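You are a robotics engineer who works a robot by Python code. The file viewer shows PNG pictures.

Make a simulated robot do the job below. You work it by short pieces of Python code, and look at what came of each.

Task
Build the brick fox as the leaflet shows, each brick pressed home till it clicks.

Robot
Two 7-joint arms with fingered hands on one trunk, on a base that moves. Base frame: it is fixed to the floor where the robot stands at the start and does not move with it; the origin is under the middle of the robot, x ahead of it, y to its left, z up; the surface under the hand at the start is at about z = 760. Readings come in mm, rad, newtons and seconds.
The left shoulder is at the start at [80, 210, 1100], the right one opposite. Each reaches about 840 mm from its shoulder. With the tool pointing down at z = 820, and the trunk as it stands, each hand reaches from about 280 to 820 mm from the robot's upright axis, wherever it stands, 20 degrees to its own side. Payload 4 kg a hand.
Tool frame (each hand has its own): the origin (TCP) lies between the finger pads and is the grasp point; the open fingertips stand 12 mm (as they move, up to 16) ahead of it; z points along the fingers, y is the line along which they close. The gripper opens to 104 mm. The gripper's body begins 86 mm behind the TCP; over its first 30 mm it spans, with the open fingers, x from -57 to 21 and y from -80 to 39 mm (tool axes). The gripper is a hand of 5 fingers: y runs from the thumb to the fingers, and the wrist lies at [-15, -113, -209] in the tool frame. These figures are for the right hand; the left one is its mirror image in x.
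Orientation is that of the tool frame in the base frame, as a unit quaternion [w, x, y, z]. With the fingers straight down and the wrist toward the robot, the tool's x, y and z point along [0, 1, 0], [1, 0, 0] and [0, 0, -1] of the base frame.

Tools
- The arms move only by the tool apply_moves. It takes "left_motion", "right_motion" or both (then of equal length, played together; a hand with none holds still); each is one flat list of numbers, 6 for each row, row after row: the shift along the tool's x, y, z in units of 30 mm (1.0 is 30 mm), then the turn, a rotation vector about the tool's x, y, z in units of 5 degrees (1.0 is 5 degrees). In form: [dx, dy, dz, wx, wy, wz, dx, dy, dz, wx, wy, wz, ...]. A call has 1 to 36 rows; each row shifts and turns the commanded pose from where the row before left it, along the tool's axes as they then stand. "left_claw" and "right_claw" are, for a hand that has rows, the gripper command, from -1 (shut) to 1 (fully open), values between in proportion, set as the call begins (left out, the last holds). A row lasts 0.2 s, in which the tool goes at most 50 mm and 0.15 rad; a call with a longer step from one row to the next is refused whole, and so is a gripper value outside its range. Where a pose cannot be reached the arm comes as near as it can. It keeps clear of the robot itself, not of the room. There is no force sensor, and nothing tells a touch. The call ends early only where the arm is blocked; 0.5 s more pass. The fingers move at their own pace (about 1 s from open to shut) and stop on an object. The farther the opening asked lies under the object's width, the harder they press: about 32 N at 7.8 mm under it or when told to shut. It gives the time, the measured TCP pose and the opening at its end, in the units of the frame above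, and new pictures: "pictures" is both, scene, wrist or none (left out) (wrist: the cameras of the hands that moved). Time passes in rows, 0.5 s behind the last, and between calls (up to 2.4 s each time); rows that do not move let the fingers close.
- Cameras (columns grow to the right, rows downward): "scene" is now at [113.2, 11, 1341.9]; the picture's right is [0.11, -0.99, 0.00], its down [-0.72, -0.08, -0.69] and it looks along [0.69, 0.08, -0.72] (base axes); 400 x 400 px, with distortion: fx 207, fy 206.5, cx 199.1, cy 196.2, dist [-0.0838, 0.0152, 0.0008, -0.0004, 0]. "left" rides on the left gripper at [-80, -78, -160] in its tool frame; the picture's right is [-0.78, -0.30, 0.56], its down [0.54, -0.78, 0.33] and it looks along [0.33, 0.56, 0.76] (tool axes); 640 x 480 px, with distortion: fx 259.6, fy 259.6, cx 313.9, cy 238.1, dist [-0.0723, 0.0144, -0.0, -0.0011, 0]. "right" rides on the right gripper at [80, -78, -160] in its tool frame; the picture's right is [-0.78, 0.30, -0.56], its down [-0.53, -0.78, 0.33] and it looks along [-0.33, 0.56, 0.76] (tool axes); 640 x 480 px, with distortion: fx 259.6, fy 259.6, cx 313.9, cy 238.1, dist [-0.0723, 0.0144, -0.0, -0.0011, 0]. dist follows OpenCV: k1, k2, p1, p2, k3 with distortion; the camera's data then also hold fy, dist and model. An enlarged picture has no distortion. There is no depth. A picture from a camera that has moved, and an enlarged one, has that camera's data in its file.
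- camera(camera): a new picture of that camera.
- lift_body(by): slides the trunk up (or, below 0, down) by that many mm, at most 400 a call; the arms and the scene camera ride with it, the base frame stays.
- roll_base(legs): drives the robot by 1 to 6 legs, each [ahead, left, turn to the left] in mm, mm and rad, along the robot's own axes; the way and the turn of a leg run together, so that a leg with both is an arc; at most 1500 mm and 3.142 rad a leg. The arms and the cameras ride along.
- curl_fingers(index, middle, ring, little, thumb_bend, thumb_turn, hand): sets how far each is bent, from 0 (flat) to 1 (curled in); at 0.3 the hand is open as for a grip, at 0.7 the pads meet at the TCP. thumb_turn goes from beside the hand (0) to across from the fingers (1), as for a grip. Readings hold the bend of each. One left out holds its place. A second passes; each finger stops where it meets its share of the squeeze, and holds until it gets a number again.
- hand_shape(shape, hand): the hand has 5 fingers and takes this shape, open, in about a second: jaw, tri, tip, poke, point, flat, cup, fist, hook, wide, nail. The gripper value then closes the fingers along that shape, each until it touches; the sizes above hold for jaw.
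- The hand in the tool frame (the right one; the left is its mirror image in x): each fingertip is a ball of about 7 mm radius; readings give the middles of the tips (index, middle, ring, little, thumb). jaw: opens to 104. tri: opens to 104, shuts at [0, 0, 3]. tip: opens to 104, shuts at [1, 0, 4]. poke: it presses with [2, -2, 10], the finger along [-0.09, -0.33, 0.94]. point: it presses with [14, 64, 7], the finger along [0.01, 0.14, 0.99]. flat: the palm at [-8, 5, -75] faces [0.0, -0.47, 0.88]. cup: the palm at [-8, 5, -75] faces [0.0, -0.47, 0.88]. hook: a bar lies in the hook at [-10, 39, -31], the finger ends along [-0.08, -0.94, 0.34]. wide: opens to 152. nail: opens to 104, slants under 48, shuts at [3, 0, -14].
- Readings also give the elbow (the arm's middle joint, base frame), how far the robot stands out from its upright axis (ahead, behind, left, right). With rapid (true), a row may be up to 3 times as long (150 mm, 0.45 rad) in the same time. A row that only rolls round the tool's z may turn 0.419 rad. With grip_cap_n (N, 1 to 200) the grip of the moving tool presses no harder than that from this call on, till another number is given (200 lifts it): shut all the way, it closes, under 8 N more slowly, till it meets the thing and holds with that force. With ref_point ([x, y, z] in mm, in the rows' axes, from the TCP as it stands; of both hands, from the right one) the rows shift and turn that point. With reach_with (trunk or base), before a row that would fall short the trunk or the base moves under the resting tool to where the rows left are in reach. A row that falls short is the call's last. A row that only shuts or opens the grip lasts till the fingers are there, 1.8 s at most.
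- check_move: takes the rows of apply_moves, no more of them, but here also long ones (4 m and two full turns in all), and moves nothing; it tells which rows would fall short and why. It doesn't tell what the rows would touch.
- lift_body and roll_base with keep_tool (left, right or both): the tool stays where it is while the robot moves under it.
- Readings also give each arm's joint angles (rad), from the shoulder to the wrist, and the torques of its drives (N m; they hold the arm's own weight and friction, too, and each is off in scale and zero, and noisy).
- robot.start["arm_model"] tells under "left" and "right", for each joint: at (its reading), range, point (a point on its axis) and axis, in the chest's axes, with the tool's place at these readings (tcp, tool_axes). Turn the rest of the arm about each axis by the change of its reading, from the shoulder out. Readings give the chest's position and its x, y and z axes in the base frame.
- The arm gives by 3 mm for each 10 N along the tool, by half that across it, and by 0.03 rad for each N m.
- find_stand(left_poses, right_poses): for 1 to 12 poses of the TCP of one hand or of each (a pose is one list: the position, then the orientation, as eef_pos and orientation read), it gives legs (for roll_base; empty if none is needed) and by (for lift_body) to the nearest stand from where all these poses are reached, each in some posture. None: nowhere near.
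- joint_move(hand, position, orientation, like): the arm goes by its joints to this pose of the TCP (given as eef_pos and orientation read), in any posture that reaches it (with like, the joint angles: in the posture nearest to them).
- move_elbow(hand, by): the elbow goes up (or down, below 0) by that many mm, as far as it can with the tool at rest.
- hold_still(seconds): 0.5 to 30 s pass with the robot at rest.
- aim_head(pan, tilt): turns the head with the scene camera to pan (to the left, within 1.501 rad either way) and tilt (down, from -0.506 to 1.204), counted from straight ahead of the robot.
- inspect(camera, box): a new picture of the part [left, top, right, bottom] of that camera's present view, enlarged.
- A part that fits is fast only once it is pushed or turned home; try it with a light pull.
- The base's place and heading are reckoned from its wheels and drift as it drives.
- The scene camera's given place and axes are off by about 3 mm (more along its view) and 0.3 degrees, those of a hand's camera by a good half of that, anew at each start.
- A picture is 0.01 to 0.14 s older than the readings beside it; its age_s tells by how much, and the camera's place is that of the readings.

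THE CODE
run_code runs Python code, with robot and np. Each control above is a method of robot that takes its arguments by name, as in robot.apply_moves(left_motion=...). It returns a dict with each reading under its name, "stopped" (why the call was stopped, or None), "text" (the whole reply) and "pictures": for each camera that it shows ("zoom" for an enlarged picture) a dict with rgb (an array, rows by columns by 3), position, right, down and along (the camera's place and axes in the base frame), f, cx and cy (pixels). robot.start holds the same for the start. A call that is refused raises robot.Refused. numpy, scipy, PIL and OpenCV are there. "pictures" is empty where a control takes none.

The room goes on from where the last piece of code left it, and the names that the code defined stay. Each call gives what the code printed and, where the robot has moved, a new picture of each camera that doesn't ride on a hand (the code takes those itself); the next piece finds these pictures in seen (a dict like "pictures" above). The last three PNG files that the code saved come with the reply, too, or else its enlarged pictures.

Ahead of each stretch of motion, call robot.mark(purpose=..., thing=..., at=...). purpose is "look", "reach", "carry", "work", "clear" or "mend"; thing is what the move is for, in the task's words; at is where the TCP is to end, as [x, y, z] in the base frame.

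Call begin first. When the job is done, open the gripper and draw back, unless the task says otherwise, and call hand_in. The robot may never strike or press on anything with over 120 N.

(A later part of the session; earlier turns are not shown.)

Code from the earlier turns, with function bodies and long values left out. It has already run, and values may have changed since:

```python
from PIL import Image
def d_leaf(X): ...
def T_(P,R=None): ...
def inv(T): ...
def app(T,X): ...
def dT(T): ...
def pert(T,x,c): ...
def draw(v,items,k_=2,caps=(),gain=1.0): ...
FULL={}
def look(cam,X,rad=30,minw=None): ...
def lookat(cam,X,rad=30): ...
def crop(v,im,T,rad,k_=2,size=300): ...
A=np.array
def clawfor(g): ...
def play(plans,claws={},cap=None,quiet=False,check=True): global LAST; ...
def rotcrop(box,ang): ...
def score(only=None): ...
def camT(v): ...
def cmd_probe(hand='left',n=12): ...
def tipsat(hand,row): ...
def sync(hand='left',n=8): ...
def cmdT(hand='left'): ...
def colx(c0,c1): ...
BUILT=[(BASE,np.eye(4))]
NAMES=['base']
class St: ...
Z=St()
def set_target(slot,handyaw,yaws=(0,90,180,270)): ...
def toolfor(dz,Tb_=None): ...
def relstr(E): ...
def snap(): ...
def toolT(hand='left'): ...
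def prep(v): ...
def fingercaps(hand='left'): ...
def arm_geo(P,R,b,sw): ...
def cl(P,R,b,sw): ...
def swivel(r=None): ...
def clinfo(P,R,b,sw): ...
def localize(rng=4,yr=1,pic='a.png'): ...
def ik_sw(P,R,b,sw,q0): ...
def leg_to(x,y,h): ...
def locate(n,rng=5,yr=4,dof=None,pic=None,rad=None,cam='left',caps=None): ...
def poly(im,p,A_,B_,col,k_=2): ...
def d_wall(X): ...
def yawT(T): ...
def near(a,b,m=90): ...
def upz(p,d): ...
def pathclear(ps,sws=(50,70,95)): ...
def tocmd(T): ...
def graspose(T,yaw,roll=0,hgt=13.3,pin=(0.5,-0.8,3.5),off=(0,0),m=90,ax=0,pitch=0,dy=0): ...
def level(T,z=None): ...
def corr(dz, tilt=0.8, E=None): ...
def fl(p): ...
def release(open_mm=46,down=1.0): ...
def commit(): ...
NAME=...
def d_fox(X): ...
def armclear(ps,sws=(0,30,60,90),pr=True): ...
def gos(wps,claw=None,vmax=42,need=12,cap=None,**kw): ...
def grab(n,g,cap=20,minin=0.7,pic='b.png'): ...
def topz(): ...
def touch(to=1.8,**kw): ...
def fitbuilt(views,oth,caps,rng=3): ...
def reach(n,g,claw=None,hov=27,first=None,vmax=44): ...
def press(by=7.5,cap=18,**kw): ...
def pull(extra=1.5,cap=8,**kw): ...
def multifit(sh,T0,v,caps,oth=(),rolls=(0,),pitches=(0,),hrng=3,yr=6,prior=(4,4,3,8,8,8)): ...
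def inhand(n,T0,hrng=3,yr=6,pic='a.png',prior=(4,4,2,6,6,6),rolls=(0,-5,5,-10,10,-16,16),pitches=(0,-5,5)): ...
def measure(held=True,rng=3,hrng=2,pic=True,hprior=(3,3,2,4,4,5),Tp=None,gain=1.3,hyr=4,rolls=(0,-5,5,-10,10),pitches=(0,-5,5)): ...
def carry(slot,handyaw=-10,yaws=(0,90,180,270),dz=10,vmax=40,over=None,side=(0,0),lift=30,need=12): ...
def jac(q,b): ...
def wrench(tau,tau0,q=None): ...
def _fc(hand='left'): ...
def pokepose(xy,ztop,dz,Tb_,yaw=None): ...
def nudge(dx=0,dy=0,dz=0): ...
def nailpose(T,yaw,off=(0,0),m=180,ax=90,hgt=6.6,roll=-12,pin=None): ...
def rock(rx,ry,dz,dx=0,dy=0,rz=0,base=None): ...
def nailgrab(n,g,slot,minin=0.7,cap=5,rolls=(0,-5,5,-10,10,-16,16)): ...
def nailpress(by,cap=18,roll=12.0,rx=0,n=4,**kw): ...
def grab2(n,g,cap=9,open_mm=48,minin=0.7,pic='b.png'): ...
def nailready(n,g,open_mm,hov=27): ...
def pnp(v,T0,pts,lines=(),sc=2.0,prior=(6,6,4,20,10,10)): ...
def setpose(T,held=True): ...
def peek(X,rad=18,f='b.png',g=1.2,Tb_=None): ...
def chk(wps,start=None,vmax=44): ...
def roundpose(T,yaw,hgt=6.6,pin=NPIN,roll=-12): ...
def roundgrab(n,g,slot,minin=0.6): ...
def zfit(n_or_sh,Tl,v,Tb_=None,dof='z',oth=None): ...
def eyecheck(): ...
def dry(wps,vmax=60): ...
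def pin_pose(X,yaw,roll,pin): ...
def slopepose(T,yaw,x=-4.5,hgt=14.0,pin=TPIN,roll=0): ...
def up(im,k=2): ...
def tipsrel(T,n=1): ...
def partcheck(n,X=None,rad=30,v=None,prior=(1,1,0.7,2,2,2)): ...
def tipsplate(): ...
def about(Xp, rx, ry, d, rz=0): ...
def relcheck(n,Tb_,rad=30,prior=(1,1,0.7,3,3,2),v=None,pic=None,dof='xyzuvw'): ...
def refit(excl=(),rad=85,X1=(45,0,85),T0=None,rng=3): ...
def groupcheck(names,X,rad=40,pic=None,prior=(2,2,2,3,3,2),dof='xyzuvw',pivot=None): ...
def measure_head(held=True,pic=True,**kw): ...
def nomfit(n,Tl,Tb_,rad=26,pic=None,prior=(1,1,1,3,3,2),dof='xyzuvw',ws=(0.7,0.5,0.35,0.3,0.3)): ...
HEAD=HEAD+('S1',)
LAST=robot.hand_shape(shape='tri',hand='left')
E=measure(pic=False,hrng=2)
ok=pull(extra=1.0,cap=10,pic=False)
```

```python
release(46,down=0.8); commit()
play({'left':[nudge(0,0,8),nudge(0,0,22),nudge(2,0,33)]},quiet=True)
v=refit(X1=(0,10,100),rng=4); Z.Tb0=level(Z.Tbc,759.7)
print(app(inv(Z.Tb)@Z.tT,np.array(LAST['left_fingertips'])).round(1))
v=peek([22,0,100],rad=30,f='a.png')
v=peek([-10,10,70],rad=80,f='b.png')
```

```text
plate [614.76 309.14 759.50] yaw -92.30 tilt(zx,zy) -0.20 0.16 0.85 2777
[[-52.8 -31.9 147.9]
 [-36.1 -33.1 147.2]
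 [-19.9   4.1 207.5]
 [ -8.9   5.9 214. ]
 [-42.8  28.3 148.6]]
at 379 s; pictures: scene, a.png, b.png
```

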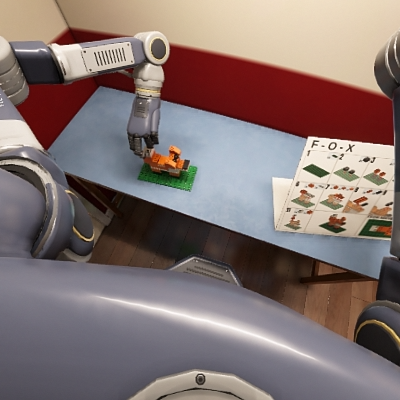

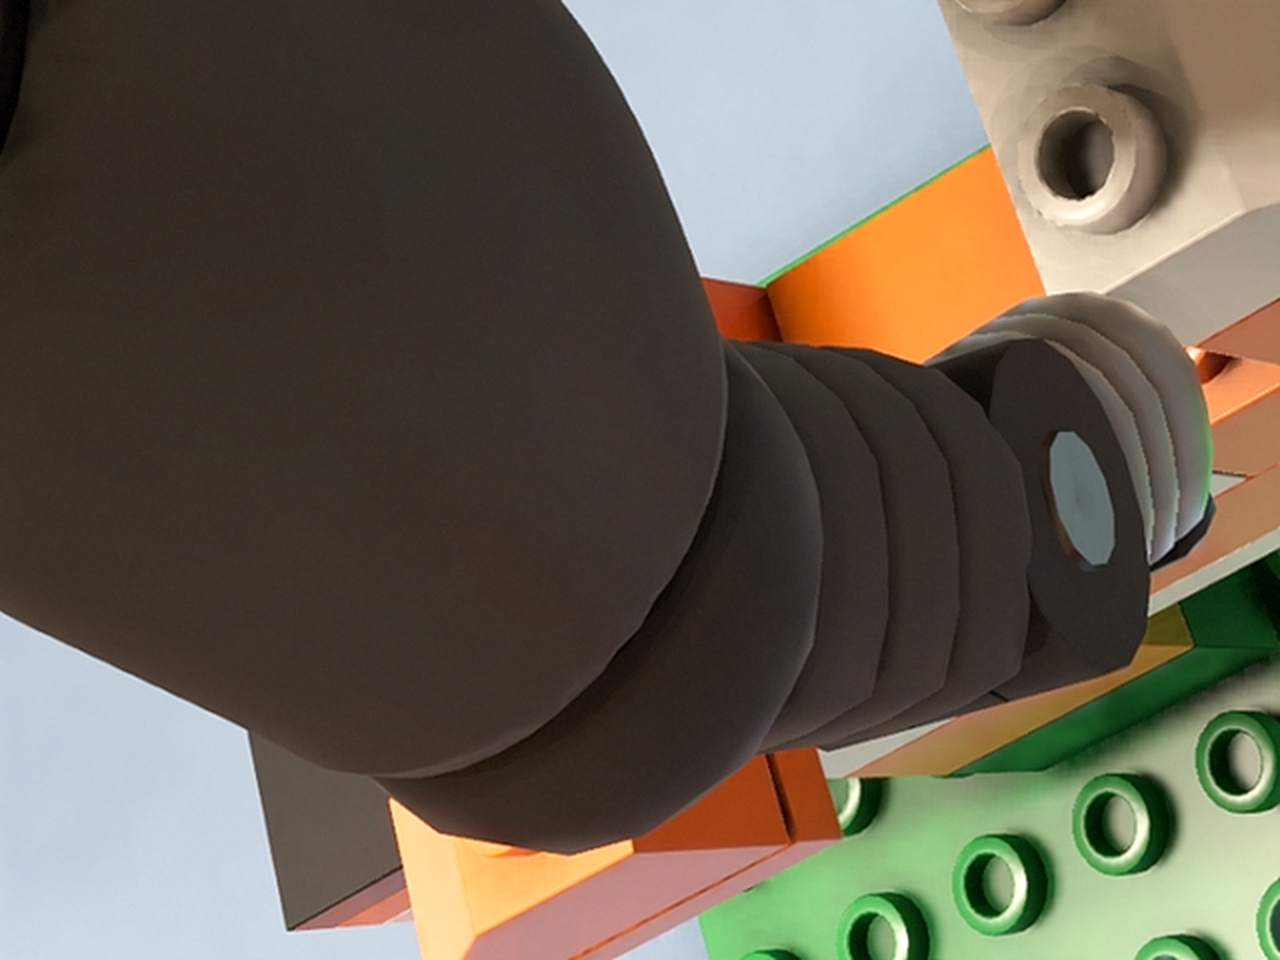

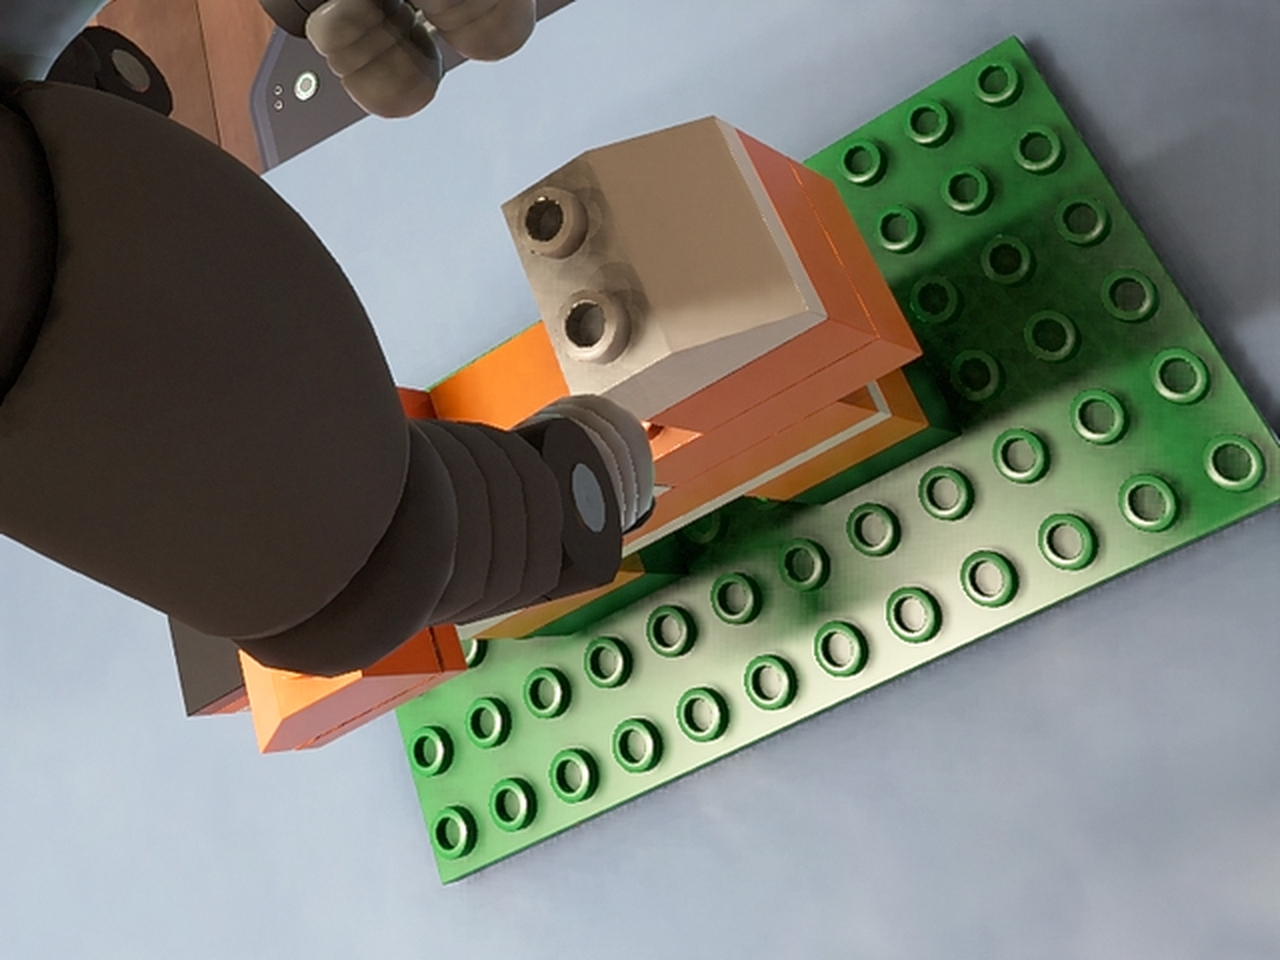

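```python
robot.mark(purpose='work',thing='press '+NAME['S1']+' home',at=fl(nudge(67.3,18.5,-16)[0]))
play({'left':[nudge(8,2,1),nudge(24,7,1),nudge(44,12,0),nudge(60,16.5,-2),nudge(67.3,18.5,-5)]},{'left':-1},cap=9,quiet=True); print(LAST['left_joint torques'],LAST['left_finger_gap'])
v=refit(X1=(20,10,100),rng=4); Z.Tb0=level(Z.Tbc,759.7); Z.zfree=Z.Tbc[2,3]; Z.xyfree=Z.Tbc[:2,3].copy()
print(app(inv(Z.Tb)@Z.tT,np.array(LAST['left_fingertips'])[[0,1,4]]).round(1))
v=peek([20,4,102],rad=30,f='a.png')
```

```text
[-0.87, 12.19, 6.08, 0.21, 0.57, -0.5, 0.21] 7.2
plate [615.30 309.07 760.90] yaw -92.22 tilt(zx,zy) -0.17 0.15 0.79 4133
[[ 14.5   6.3 143.1]
 [ 31.9   5.6 142.3]
 [ 23.5  28.7 143.6]]
at 380 s; pictures: scene, a.png
```

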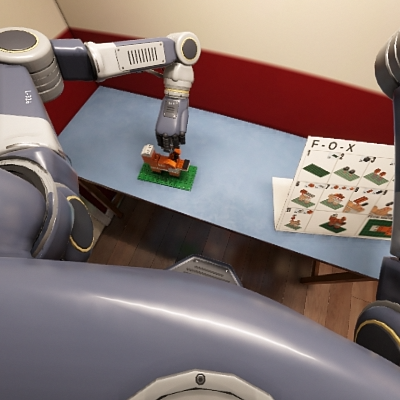

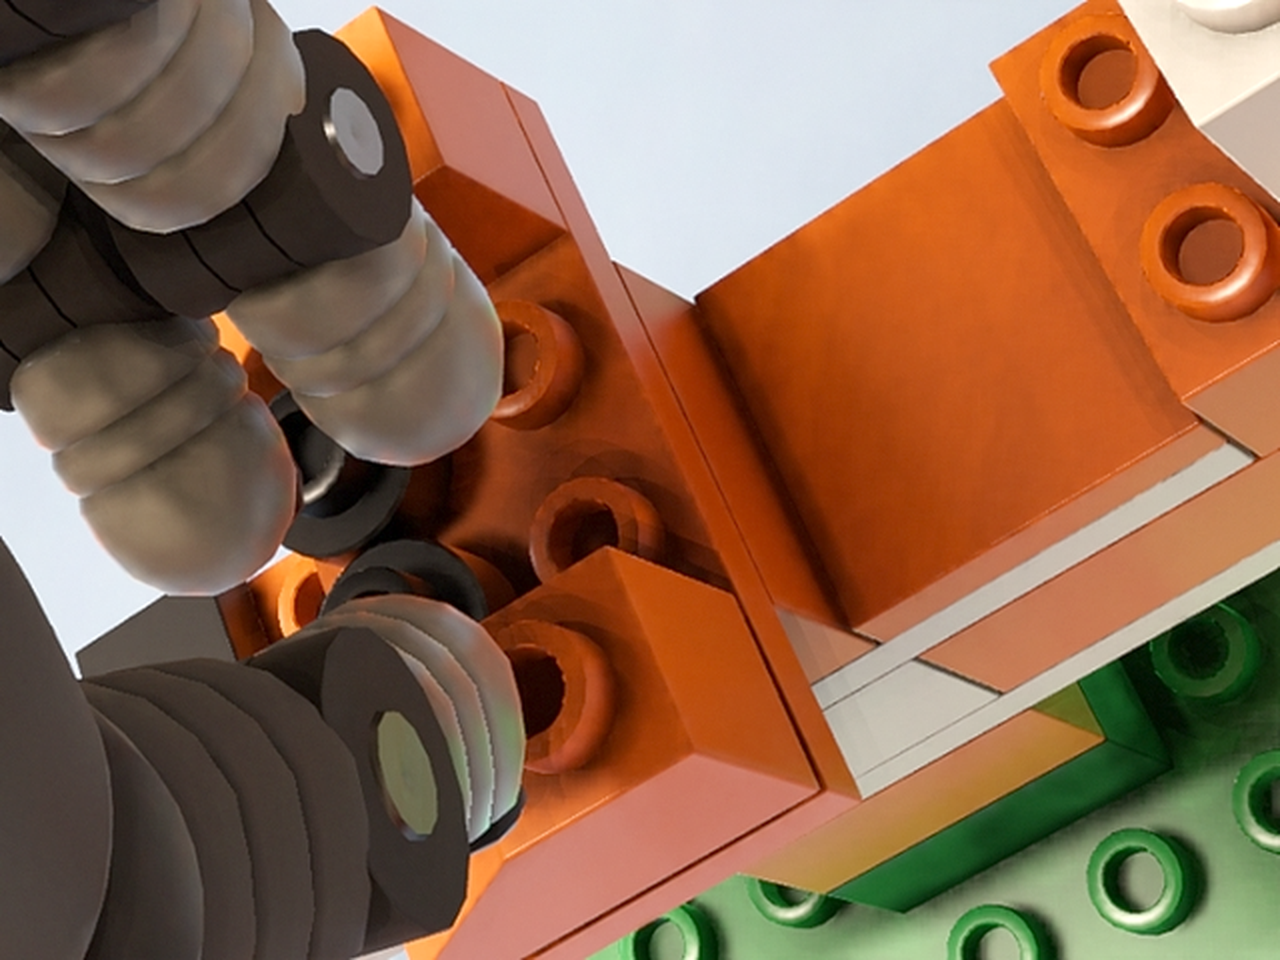

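```python
play({'left':[nudge(0.3,0,-3),nudge(0.5,0,-6)]},quiet=True); print(LAST['left_joint torques'],LAST['left_finger_gap'])
v=refit(X1=(20,10,100),rng=2); Z.zfree=Z.Tbc[2,3]; Z.xyfree=Z.Tbc[:2,3].copy()
print(app(inv(Z.Tb)@Z.tT,np.array(LAST['left_fingertips'])[[0,1,4]]).round(1))
v=peek([22,20,110],rad=20,f='a.png')
```

```text
[-0.87, 12.39, 5.99, -0.14, 0.59, -0.56, 0.2] 0.1
plate [614.94 311.34 760.02] yaw -92.25 tilt(zx,zy) -0.17 0.03 0.78 3932
[[ 14.9  12.5 136.3]
 [ 34.1  13.8 137.8]
 [ 24.2  20.3 138.3]]
at 381 s; pictures: scene, a.png
```

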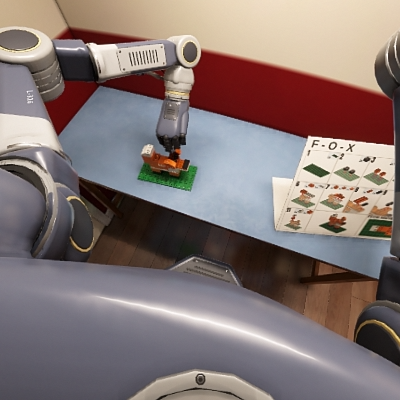

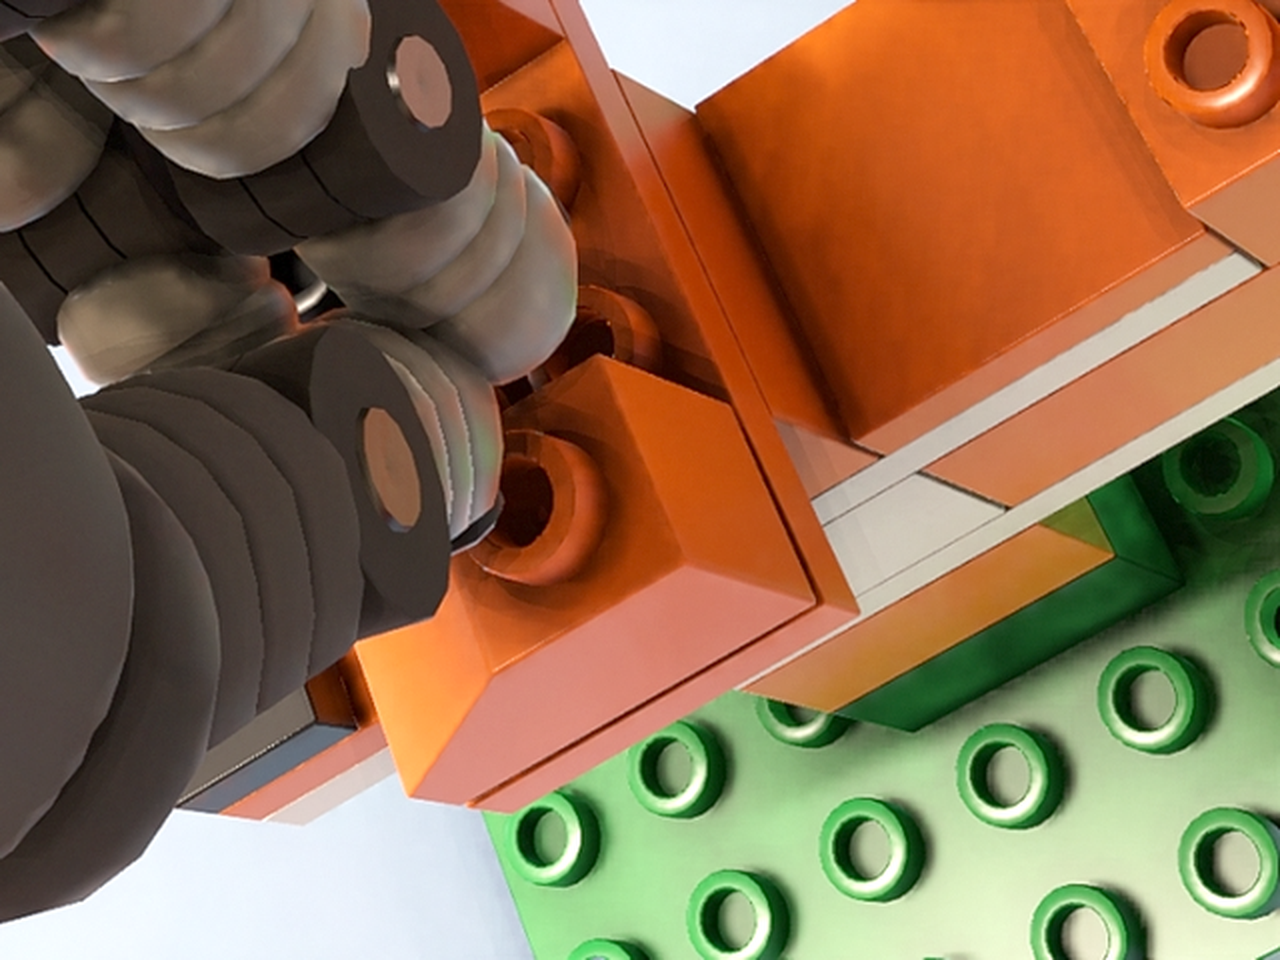

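```python
def hit(v,px,z,sc=2.0):
    u=(A(px,float)-(sc-1)/2)/sc; d=A(v['along'])+A(v['right'])*(u[0]-v['cx'])/v['f']+A(v['down'])*(u[1]-v['cy'])/v['f']
    Ti=inv(Z.Tb); o=app(Ti,A(v['position'])); d=Ti[:3,:3]@d; return (o+d*(z-o[2])/d[2]).round(1)
for px in ((452,548),(480,540),(501,512),(500,490)):
    print(px,[hit(v,px,z).tolist() for z in (130,132)])
print('stud top',hit(v,(520,497),126))
print((inv(Z.Tb)@Z.tT)[:3,:3].round(2))
```

```text
(452, 548) [[27.8, 26.1, 130.0], [26.8, 26.9, 132.0]]
(480, 540) [[25.7, 26.6, 130.0], [24.8, 27.4, 132.0]]
(501, 512) [[23.6, 25.7, 130.0], [22.7, 26.5, 132.0]]
(500, 490) [[23.1, 24.4, 130.0], [22.2, 25.3, 132.0]]
stud top [ 23.8  23.8 126. ]
[[ 1.   -0.02  0.  ]
 [-0.02 -1.   -0.01]
 [ 0.    0.01 -1.  ]]
at 381 s; pictures: none, as the robot has not moved
```

```python
X=[26.5,26.3,130]
b_=[about(X,0,4,[0,-0.8,-0.5]),about(X,0,8,[0,-1.6,-1.2]),about(X,0,11,[0,-2.0,-2.0]),about(X,0,11,[0,-2.0,-4.2]),about(X,0,11,[0,-2.0,-6.2]),about(X,0,11,[0,-2.0,-8.0])]
play({'left':b_},quiet=True); print(LAST['left_joint torques'],LAST['left_joint angles'])
v=refit(X1=(20,10,100),rng=2,excl=HEAD); print('squeeze',Z.zfree-Z.Tbc[2,3],(Z.Tbc[:2,3]-Z.xyfree).round(1))
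print(app(inv(Z.Tb)@Z.tT,np.array(LAST['left_fingertips'])[[0,1,4]]).round(1))
groupcheck(('OA','P24','E1','E2','S2'),[26,4,102],pivot=[32,0,76.8],rad=40,dof='zuv')
v=peek([22,20,106],rad=20,f='a.png')
```

```text
[-1.29, 9.83, 4.42, -0.4, 0.19, 0.05, 0.04] [0.475, 1.614, -1.897, 1.225, 2.059, -1.871, -2.325]
plate [616.05 311.77 758.65] yaw -92.29 tilt(zx,zy) -0.31 -0.02 0.81 3275
squeeze 4.122018903421804 [1.2 0.6]
[[ 16.6   9.6 134.6]
 [ 35.8  11.  132.4]
 [ 26.2  15.5 134.2]]
('OA', 'P24', 'E1', 'E2', 'S2') dx 0.00 dy -0.01 dz -1.18 | rx 0.14 ry 0.74 yaw -0.01 {'n': 211, 'inl': 0.9, 'med': 0.078, 'sd': [0.53, 0.16, 0.3]}
at 382 s; pictures: scene, a.png
```

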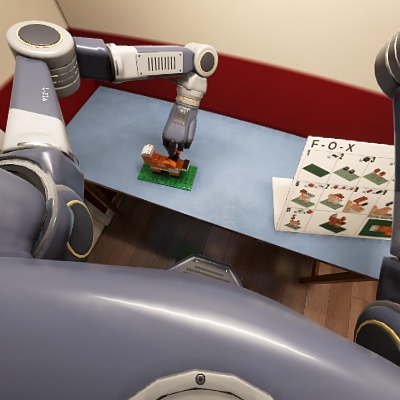

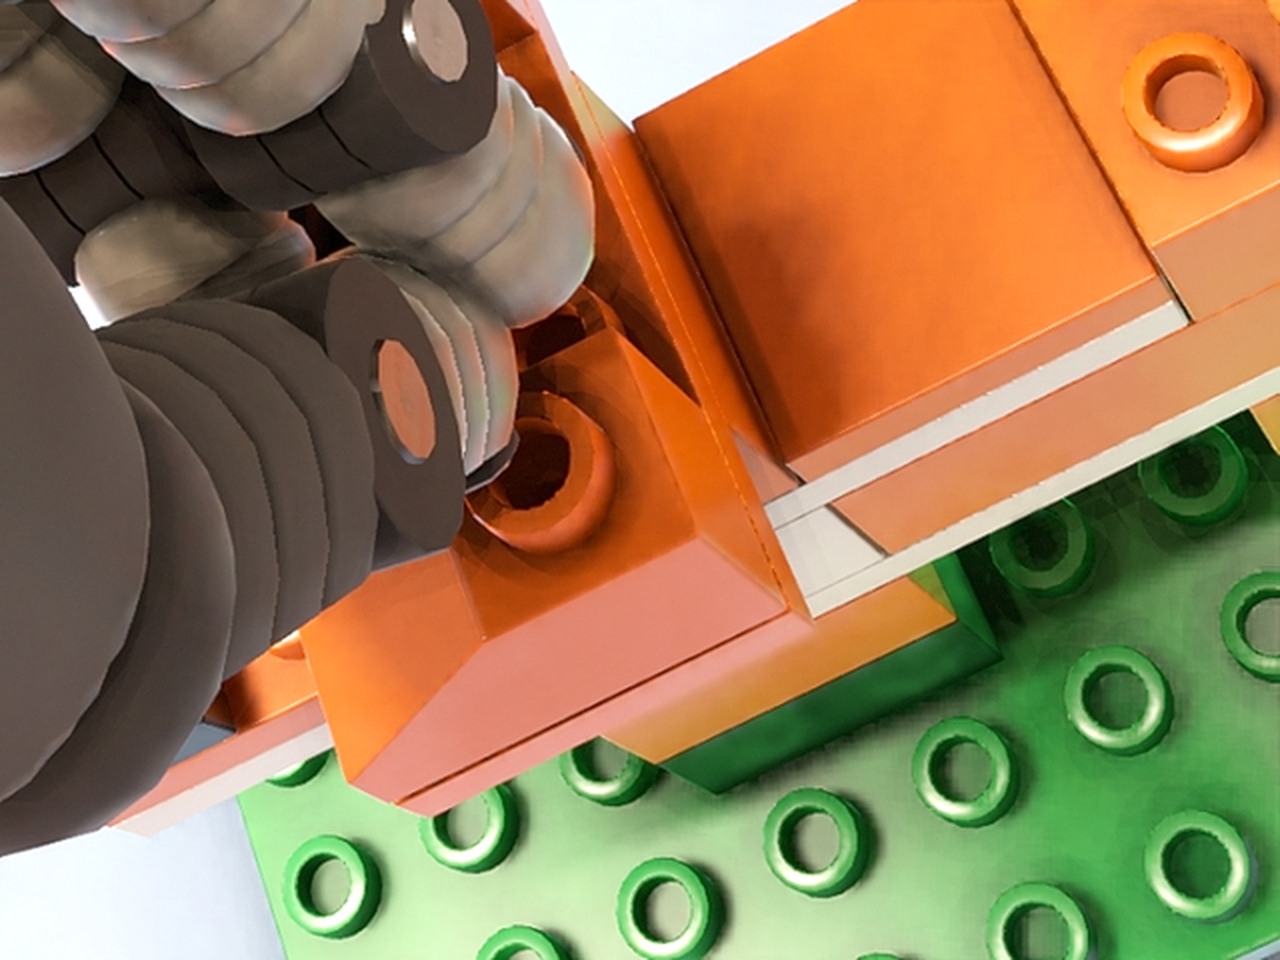

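```python
play({'left':[nudge(0,0.1,-1.3),nudge(0,0.2,-2.6)]},quiet=True); print(LAST['left_joint torques'])
v=refit(X1=(20,10,100),rng=2,excl=HEAD); print('squeeze',Z.zfree-Z.Tbc[2,3],(Z.Tbc[:2,3]-Z.xyfree).round(1))
print(app(inv(Z.Tb)@Z.tT,np.array(LAST['left_fingertips'])[[0,1,4]]).round(1))
groupcheck(('OA','P24','E1','E2','S2'),[26,4,102],pivot=[32,0,76.8],rad=40,dof='uv')
v=peek([22,20,106],rad=20,f='a.png')
```

```text
[-0.97, 8.25, 3.21, -0.13, 0.09, 0.54, -0.01]
plate [615.86 309.92 759.26] yaw -92.19 tilt(zx,zy) -0.25 0.13 0.81 3320
squeeze 6.409078715748478 [0.8 0.7]
[[ 16.9   9.9 134.2]
 [ 36.   11.2 132.1]
 [ 26.4  15.8 133.9]]
('OA', 'P24', 'E1', 'E2', 'S2') dx 0.00 dy 0.00 dz 0.00 | rx -0.52 ry 0.55 yaw -0.00 {'n': 211, 'inl': 0.93, 'med': 0.047, 'sd': [0.07, 0.09]}
at 383 s; pictures: scene, a.png
```

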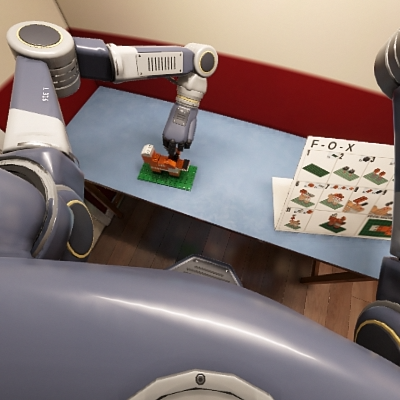

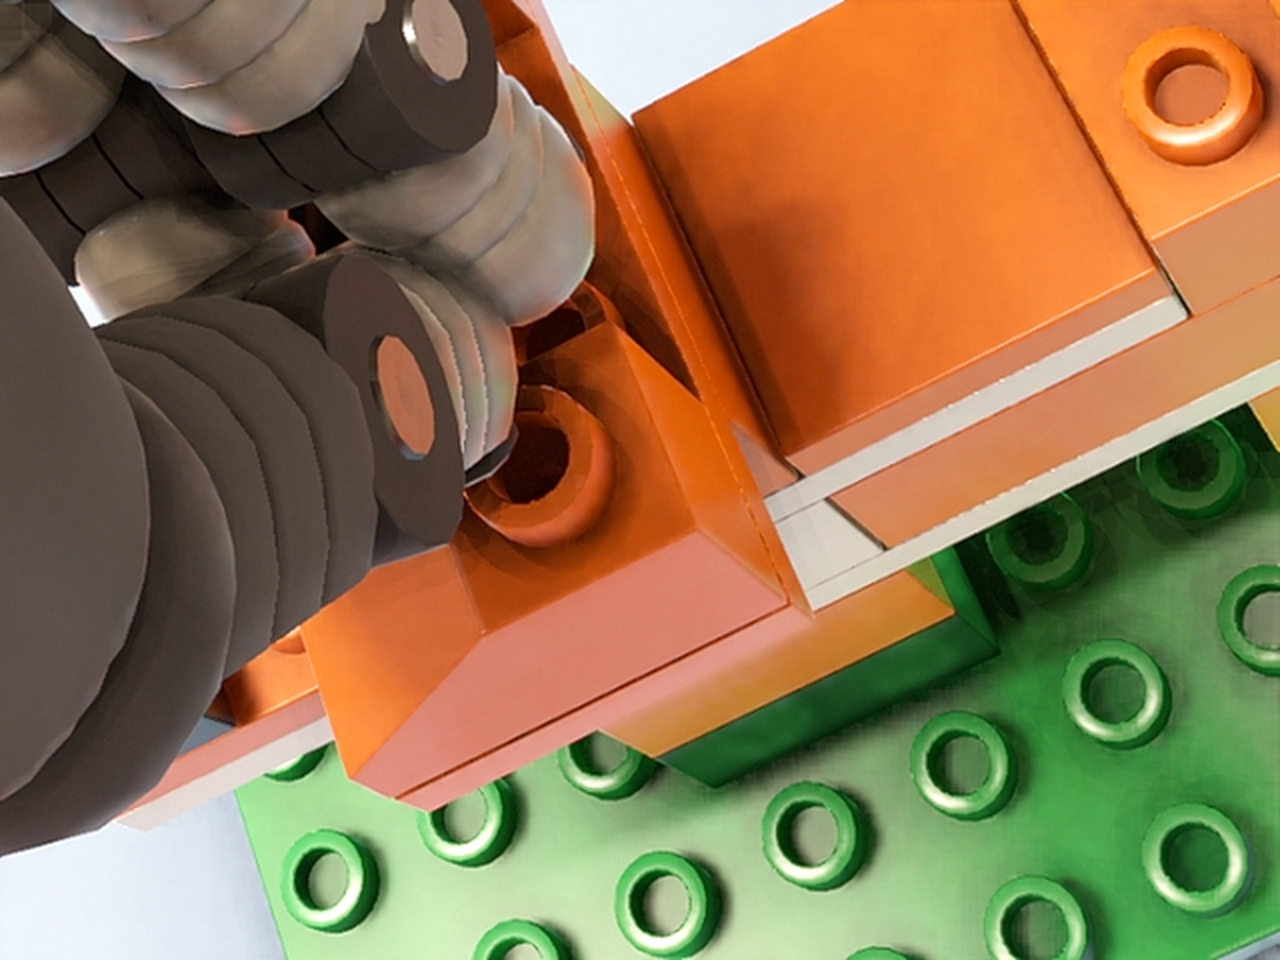

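```python
robot.mark(purpose='clear',thing=NAME['S1'],at=fl(nudge(0,0,26)[0]))
play({'left':[nudge(0,0,3.5),nudge(0,0,8),nudge(0,0,17),nudge(0,0,26)]},quiet=True); print(LAST['left_joint torques'])
v=refit(X1=(20,10,100),rng=2,excl=HEAD)
groupcheck(('OA','P24','E1','E2','S2'),[26,4,102],pivot=[32,0,76.8],rad=40,dof='uv'); Tg=groupcheck(('OA','P24','E1','E2','S2'),[26,4,102],pivot=[32,0,102.4],rad=40); Th_=Tg@inv(T_([32,0,102.4]))
nomfit('S1',BUILT[NAMES.index('S1')][1],Th_); nomfit('S1',BUILT[NAMES.index('S1')][1],Th_,dof='zuvw')
v=peek([24,22,104],rad=16,f='a.png'); v=peek([20,0,100],rad=32,f='b.png')
```

```text
[-0.9, 12.85, 5.31, -0.73, 0.56, -0.68, 0.15]
plate [616.36 310.54 759.42] yaw -92.31 tilt(zx,zy) -0.30 0.10 0.81 3292
('OA', 'P24', 'E1', 'E2', 'S2') dx 0.00 dy 0.00 dz 0.00 | rx -0.53 ry 0.47 yaw -0.00 {'n': 275, 'inl': 0.91, 'med': 0.067, 'sd': [0.06, 0.08]}
('OA', 'P24', 'E1', 'E2', 'S2') dx 0.14 dy 0.33 dz 0.02 | rx 0.13 ry 0.54 yaw 0.13 {'n': 272, 'inl': 0.9, 'med': 0.081, 'sd': [0.2, 0.09, 0.54, 0.24, 0.56, 0.12]}
S1 dx -0.11 dy 0.17 dz 0.16 | rx 2.74 ry -0.07 yaw -0.25 {'n': 156, 'inl': 0.96, 'med': 0.056, 'sd': [0.22, 0.15, 0.65, 0.33, 0.35, 0.28]}
S1 dx 0.00 dy -0.00 dz -0.23 | rx 2.62 ry -0.13 yaw -0.24 {'n': 156, 'inl': 0.98, 'med': 0.067, 'sd': [0.33, 0.22, 0.37, 0.26]}
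at 384 s; pictures: scene, a.png, b.png
```

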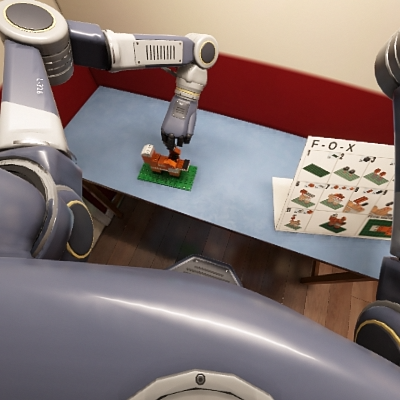

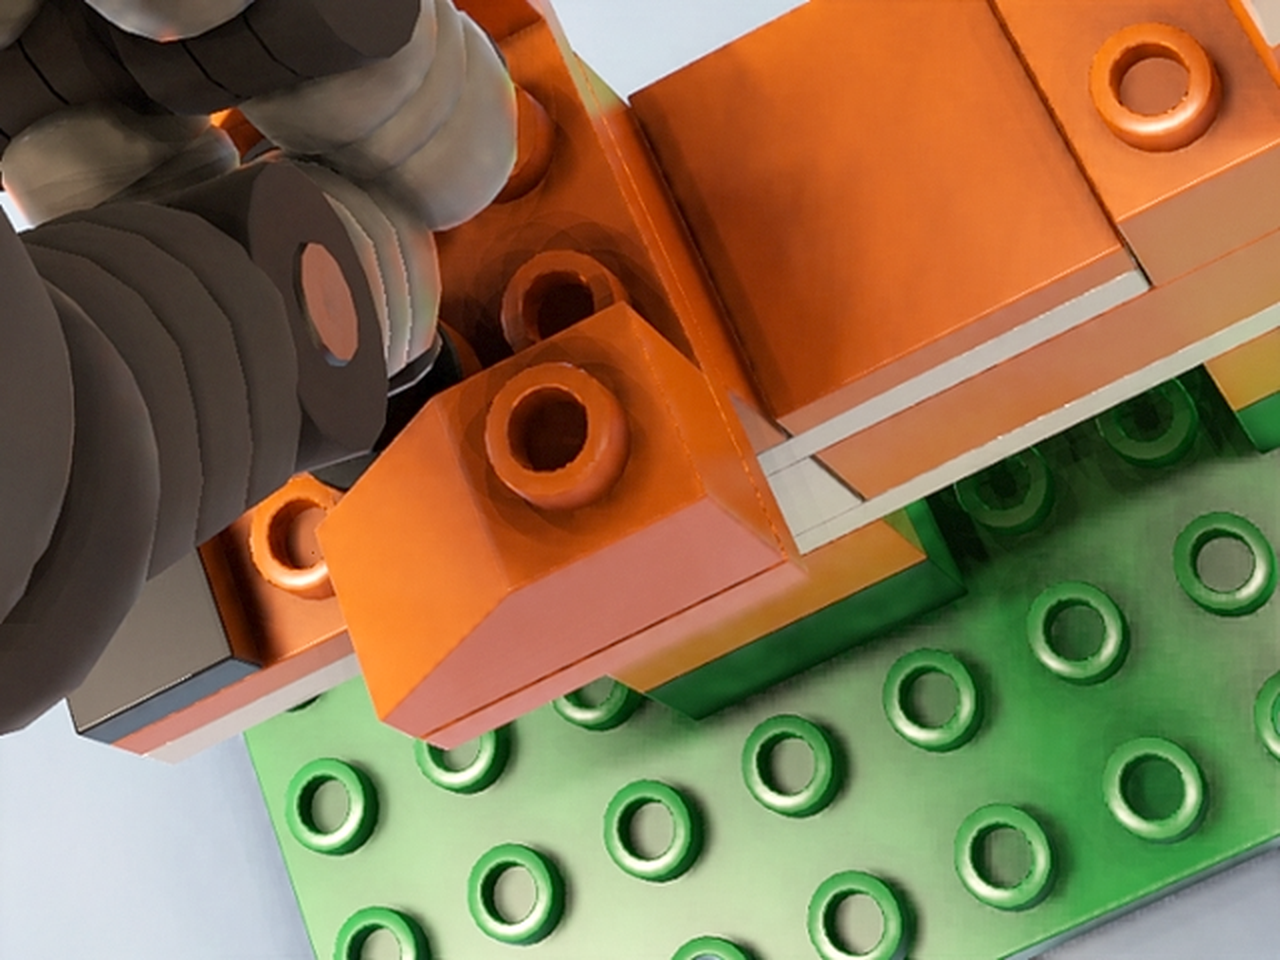

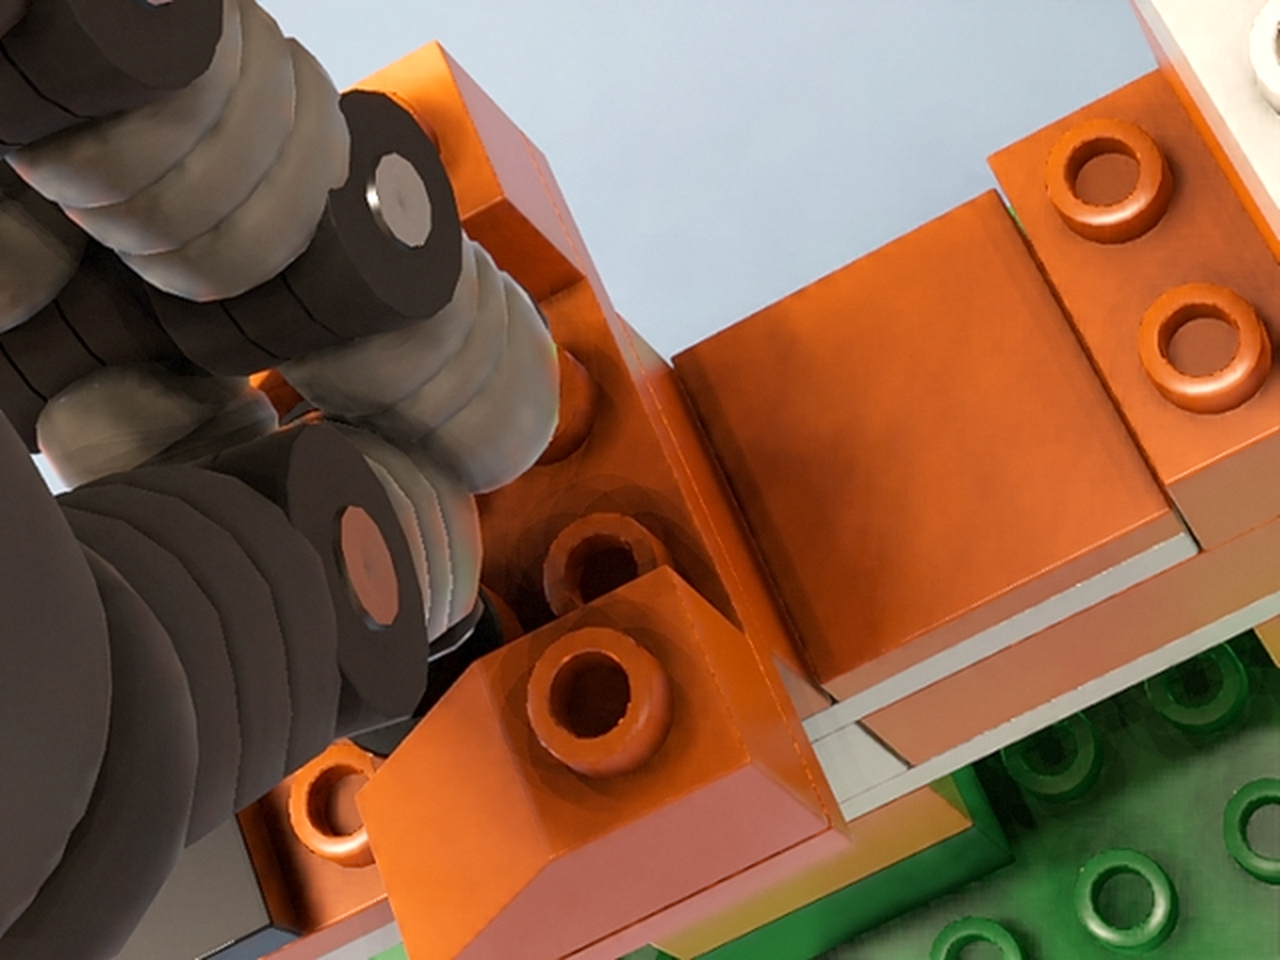

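```python
print(NAMES)
print(HEAD)
print(app(inv(Z.Tb)@Z.tT,np.array(LAST['left_fingertips'])).round(1))
```

```text
['base', 'K1', 'K2', 'OC', 'OD', 'WP1', 'O24', 'W22', 'O23', 'WP2', 'T22', 'P22', 'OA', 'T12', 'P24', 'E1', 'E2', 'S2', 'S1', 'OB', 'WS']
('OA', 'P24', 'E1', 'E2', 'S2', 'S1')
[[ 16.7  10.2 154.6]
 [ 35.9  11.6 152.5]
 [ 63.3  17.7 215.6]
 [ 75.8  18.9 220.1]
 [ 26.2  16.1 154.2]]
at 384 s; pictures: none, as the robot has not moved
```

```python
v=refit(excl=HEAD,X1=(20,10,100))
for n in ('S1','S2'):
    i=NAMES.index(n); print(n,BUILT[i][1][:3,3].round(1))
    nomfit(n,BUILT[i][1],Z.Tb)
groupcheck(HEAD,(24,0,105))
peek((24,18,114),22,'a.png')
peek((30,0,95),60,'b.png')
Image.fromarray(FULL['left']['rgb']).resize((1280,960),Image.LANCZOS).save('c.png')
```

```text
plate [616.36 310.54 759.42] yaw -92.31 tilt(zx,zy) -0.30 0.10 0.81 3296
S1 [ 32.   24.  102.4]
S1 dx 0.12 dy 0.15 dz 0.02 | rx 2.04 ry 0.27 yaw 0.14 {'n': 156, 'inl': 0.98, 'med': 0.047, 'sd': [0.2, 0.15, 0.62, 0.31, 0.34, 0.29]}
S2 [ 32.  -24.  102.4]
S2 dx 0.34 dy 0.01 dz 0.03 | rx -0.67 ry 0.02 yaw 0.40 {'n': 50, 'inl': 0.98, 'med': 0.013, 'sd': [0.56, 0.17, 0.87, 0.46, 1.56, 0.39]}
('OA', 'P24', 'E1', 'E2', 'S2', 'S1') dx 0.04 dy 0.30 dz 0.20 | rx 1.87 ry 0.72 yaw 0.43 {'n': 411, 'inl': 0.9, 'med': 0.077, 'sd': [0.18, 0.08, 0.48, 0.13, 0.17, 0.08]}
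at 384 s; pictures: a.png, b.png, c.png
```

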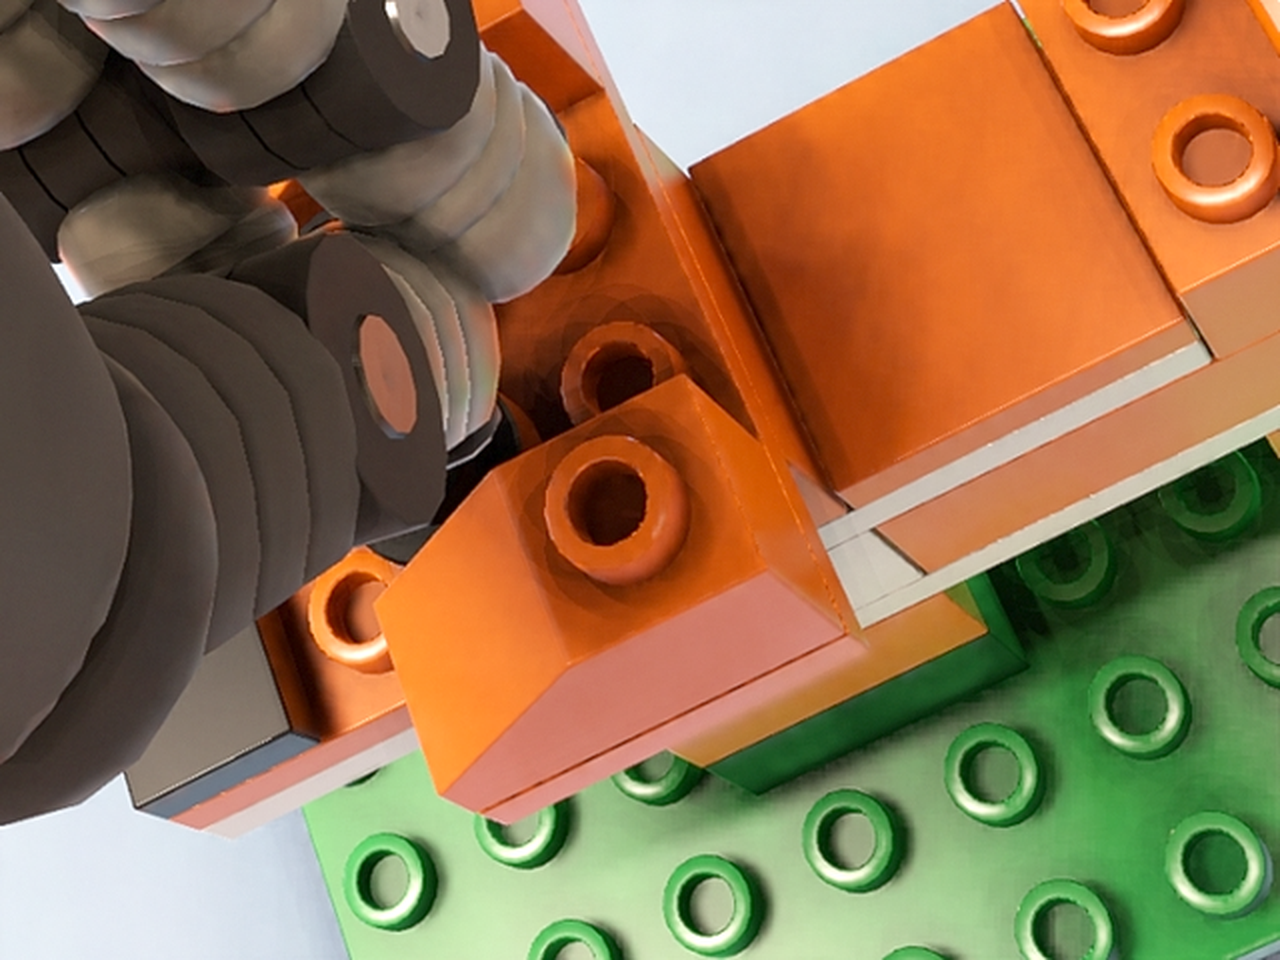

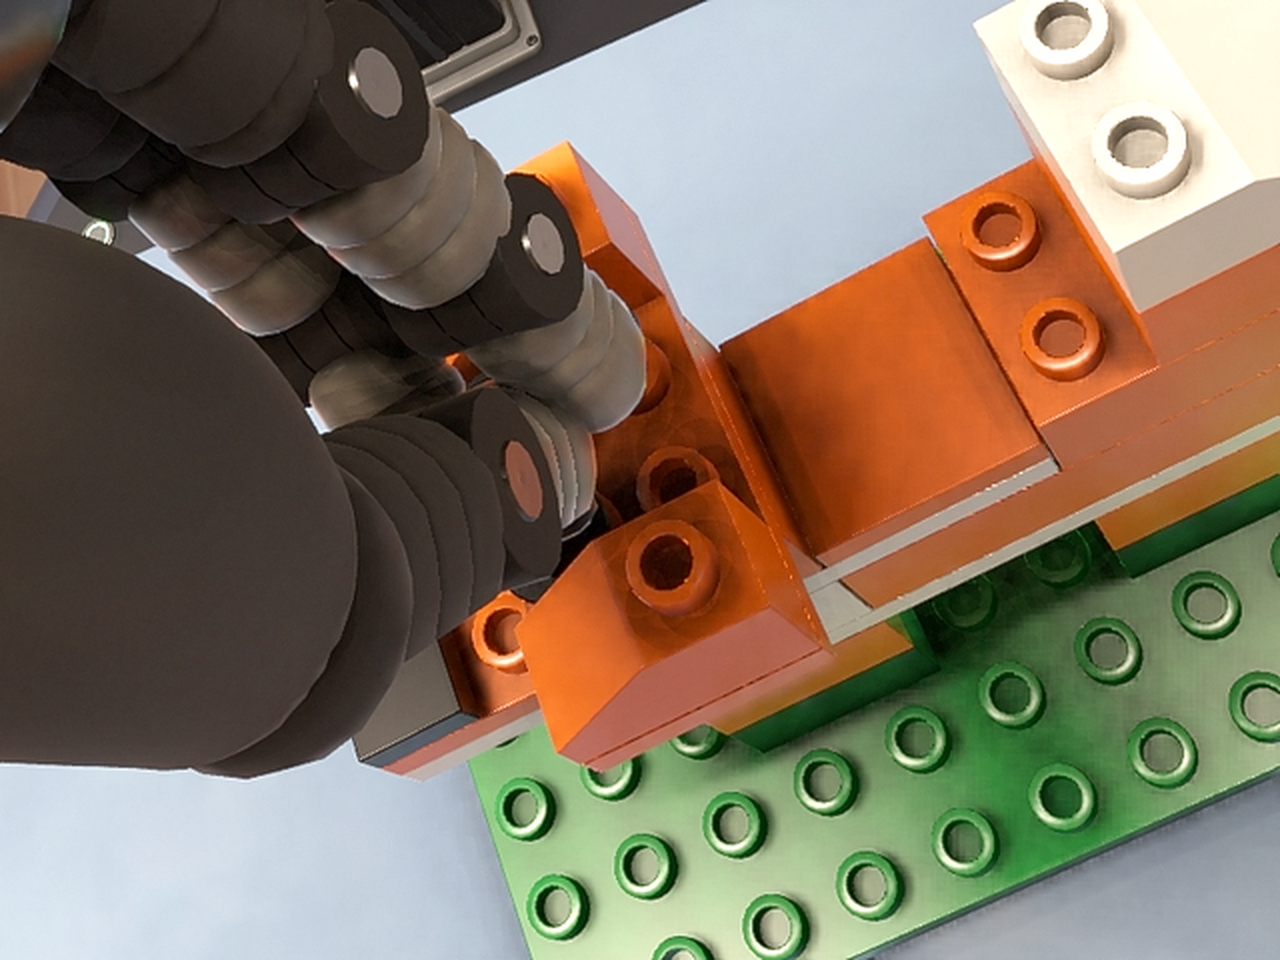

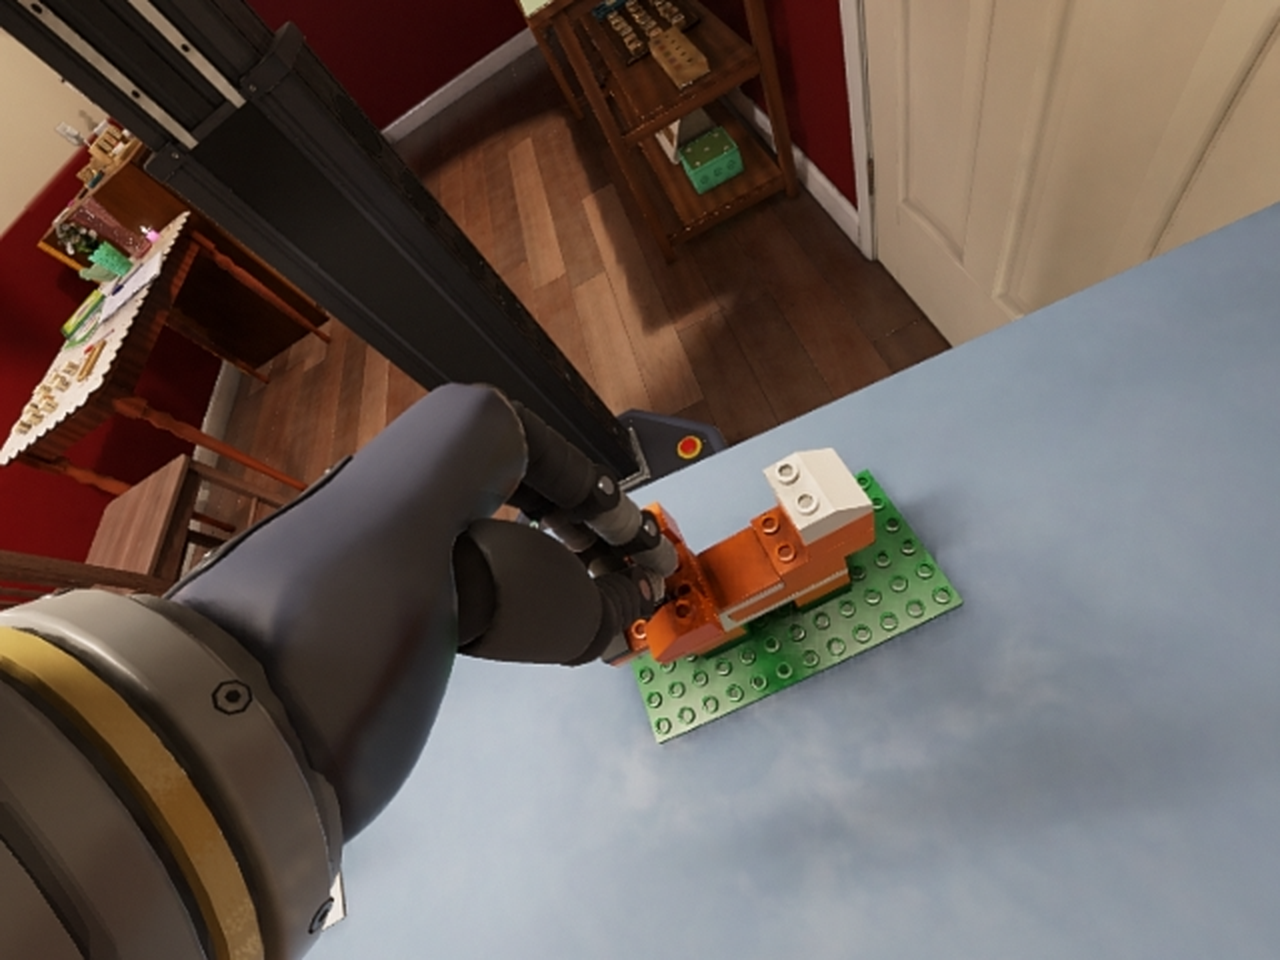

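```python
Z.Tb0=Z.Tbc.copy() if False else Z.Tb0
print('Tb0',dT(Z.Tb0),'Tbc',dT(Z.Tbc),'zfree',Z.zfree)
tg=nudge(0.4,3.7,-18.6)
robot.mark(purpose='work',thing='orange slope brick (far ear)',at=[float(x) for x in tg[0]])
ps=[nudge(0.3,2.6,-7),nudge(0.4,3.7,-14),nudge(0.4,3.7,-17.6),tg]
print(armclear(ps))
play({'left':ps})
v=refit(excl=HEAD,X1=(20,10,100))
print('Tbc',dT(Z.Tbc))
print(app(inv(Z.Tb)@Z.tT,np.array(LAST['left_fingertips'])).round(1))
peek((24,20,120),16,'a.png')
```

```text
Tb0 [616.28 310.79 759.70] yaw -92.45 tilt(zx,zy) 0.00 0.00 Tbc [617.16 311.45 759.47] yaw -92.55 tilt(zx,zy) -0.50 -0.06 zfree 760.1870037638759
  clear fox/leaflet/wall/left wall [ 45. 258. 150. 274.]
44.61479883904279
left t 385.3 P [631.3 282.3 897.8] yaw 176.5 P-cmd [-0.7 -1.5 -0. ] rot err [-0.46  0.22  0.28] gap 0.1 stopped None 
   q [0.449, 1.662, -1.963, 1.208, 2.124, -1.84, -2.358] elbow [558.0, 439.3, 1202.7] chest z 1167.7
plate [615.86 311.20 758.40] yaw -92.37 tilt(zx,zy) -0.30 0.20 0.81 3294
Tbc [617.09 311.87 759.70] yaw -92.55 tilt(zx,zy) -0.50 -0.09
[[ 17.5  13.8 135.7]
 [ 36.7  15.2 133.6]
 [ 64.   21.4 196.8]
 [ 76.5  22.6 201.3]
 [ 27.   19.7 135.4]]
at 385 s; pictures: scene, a.png
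```

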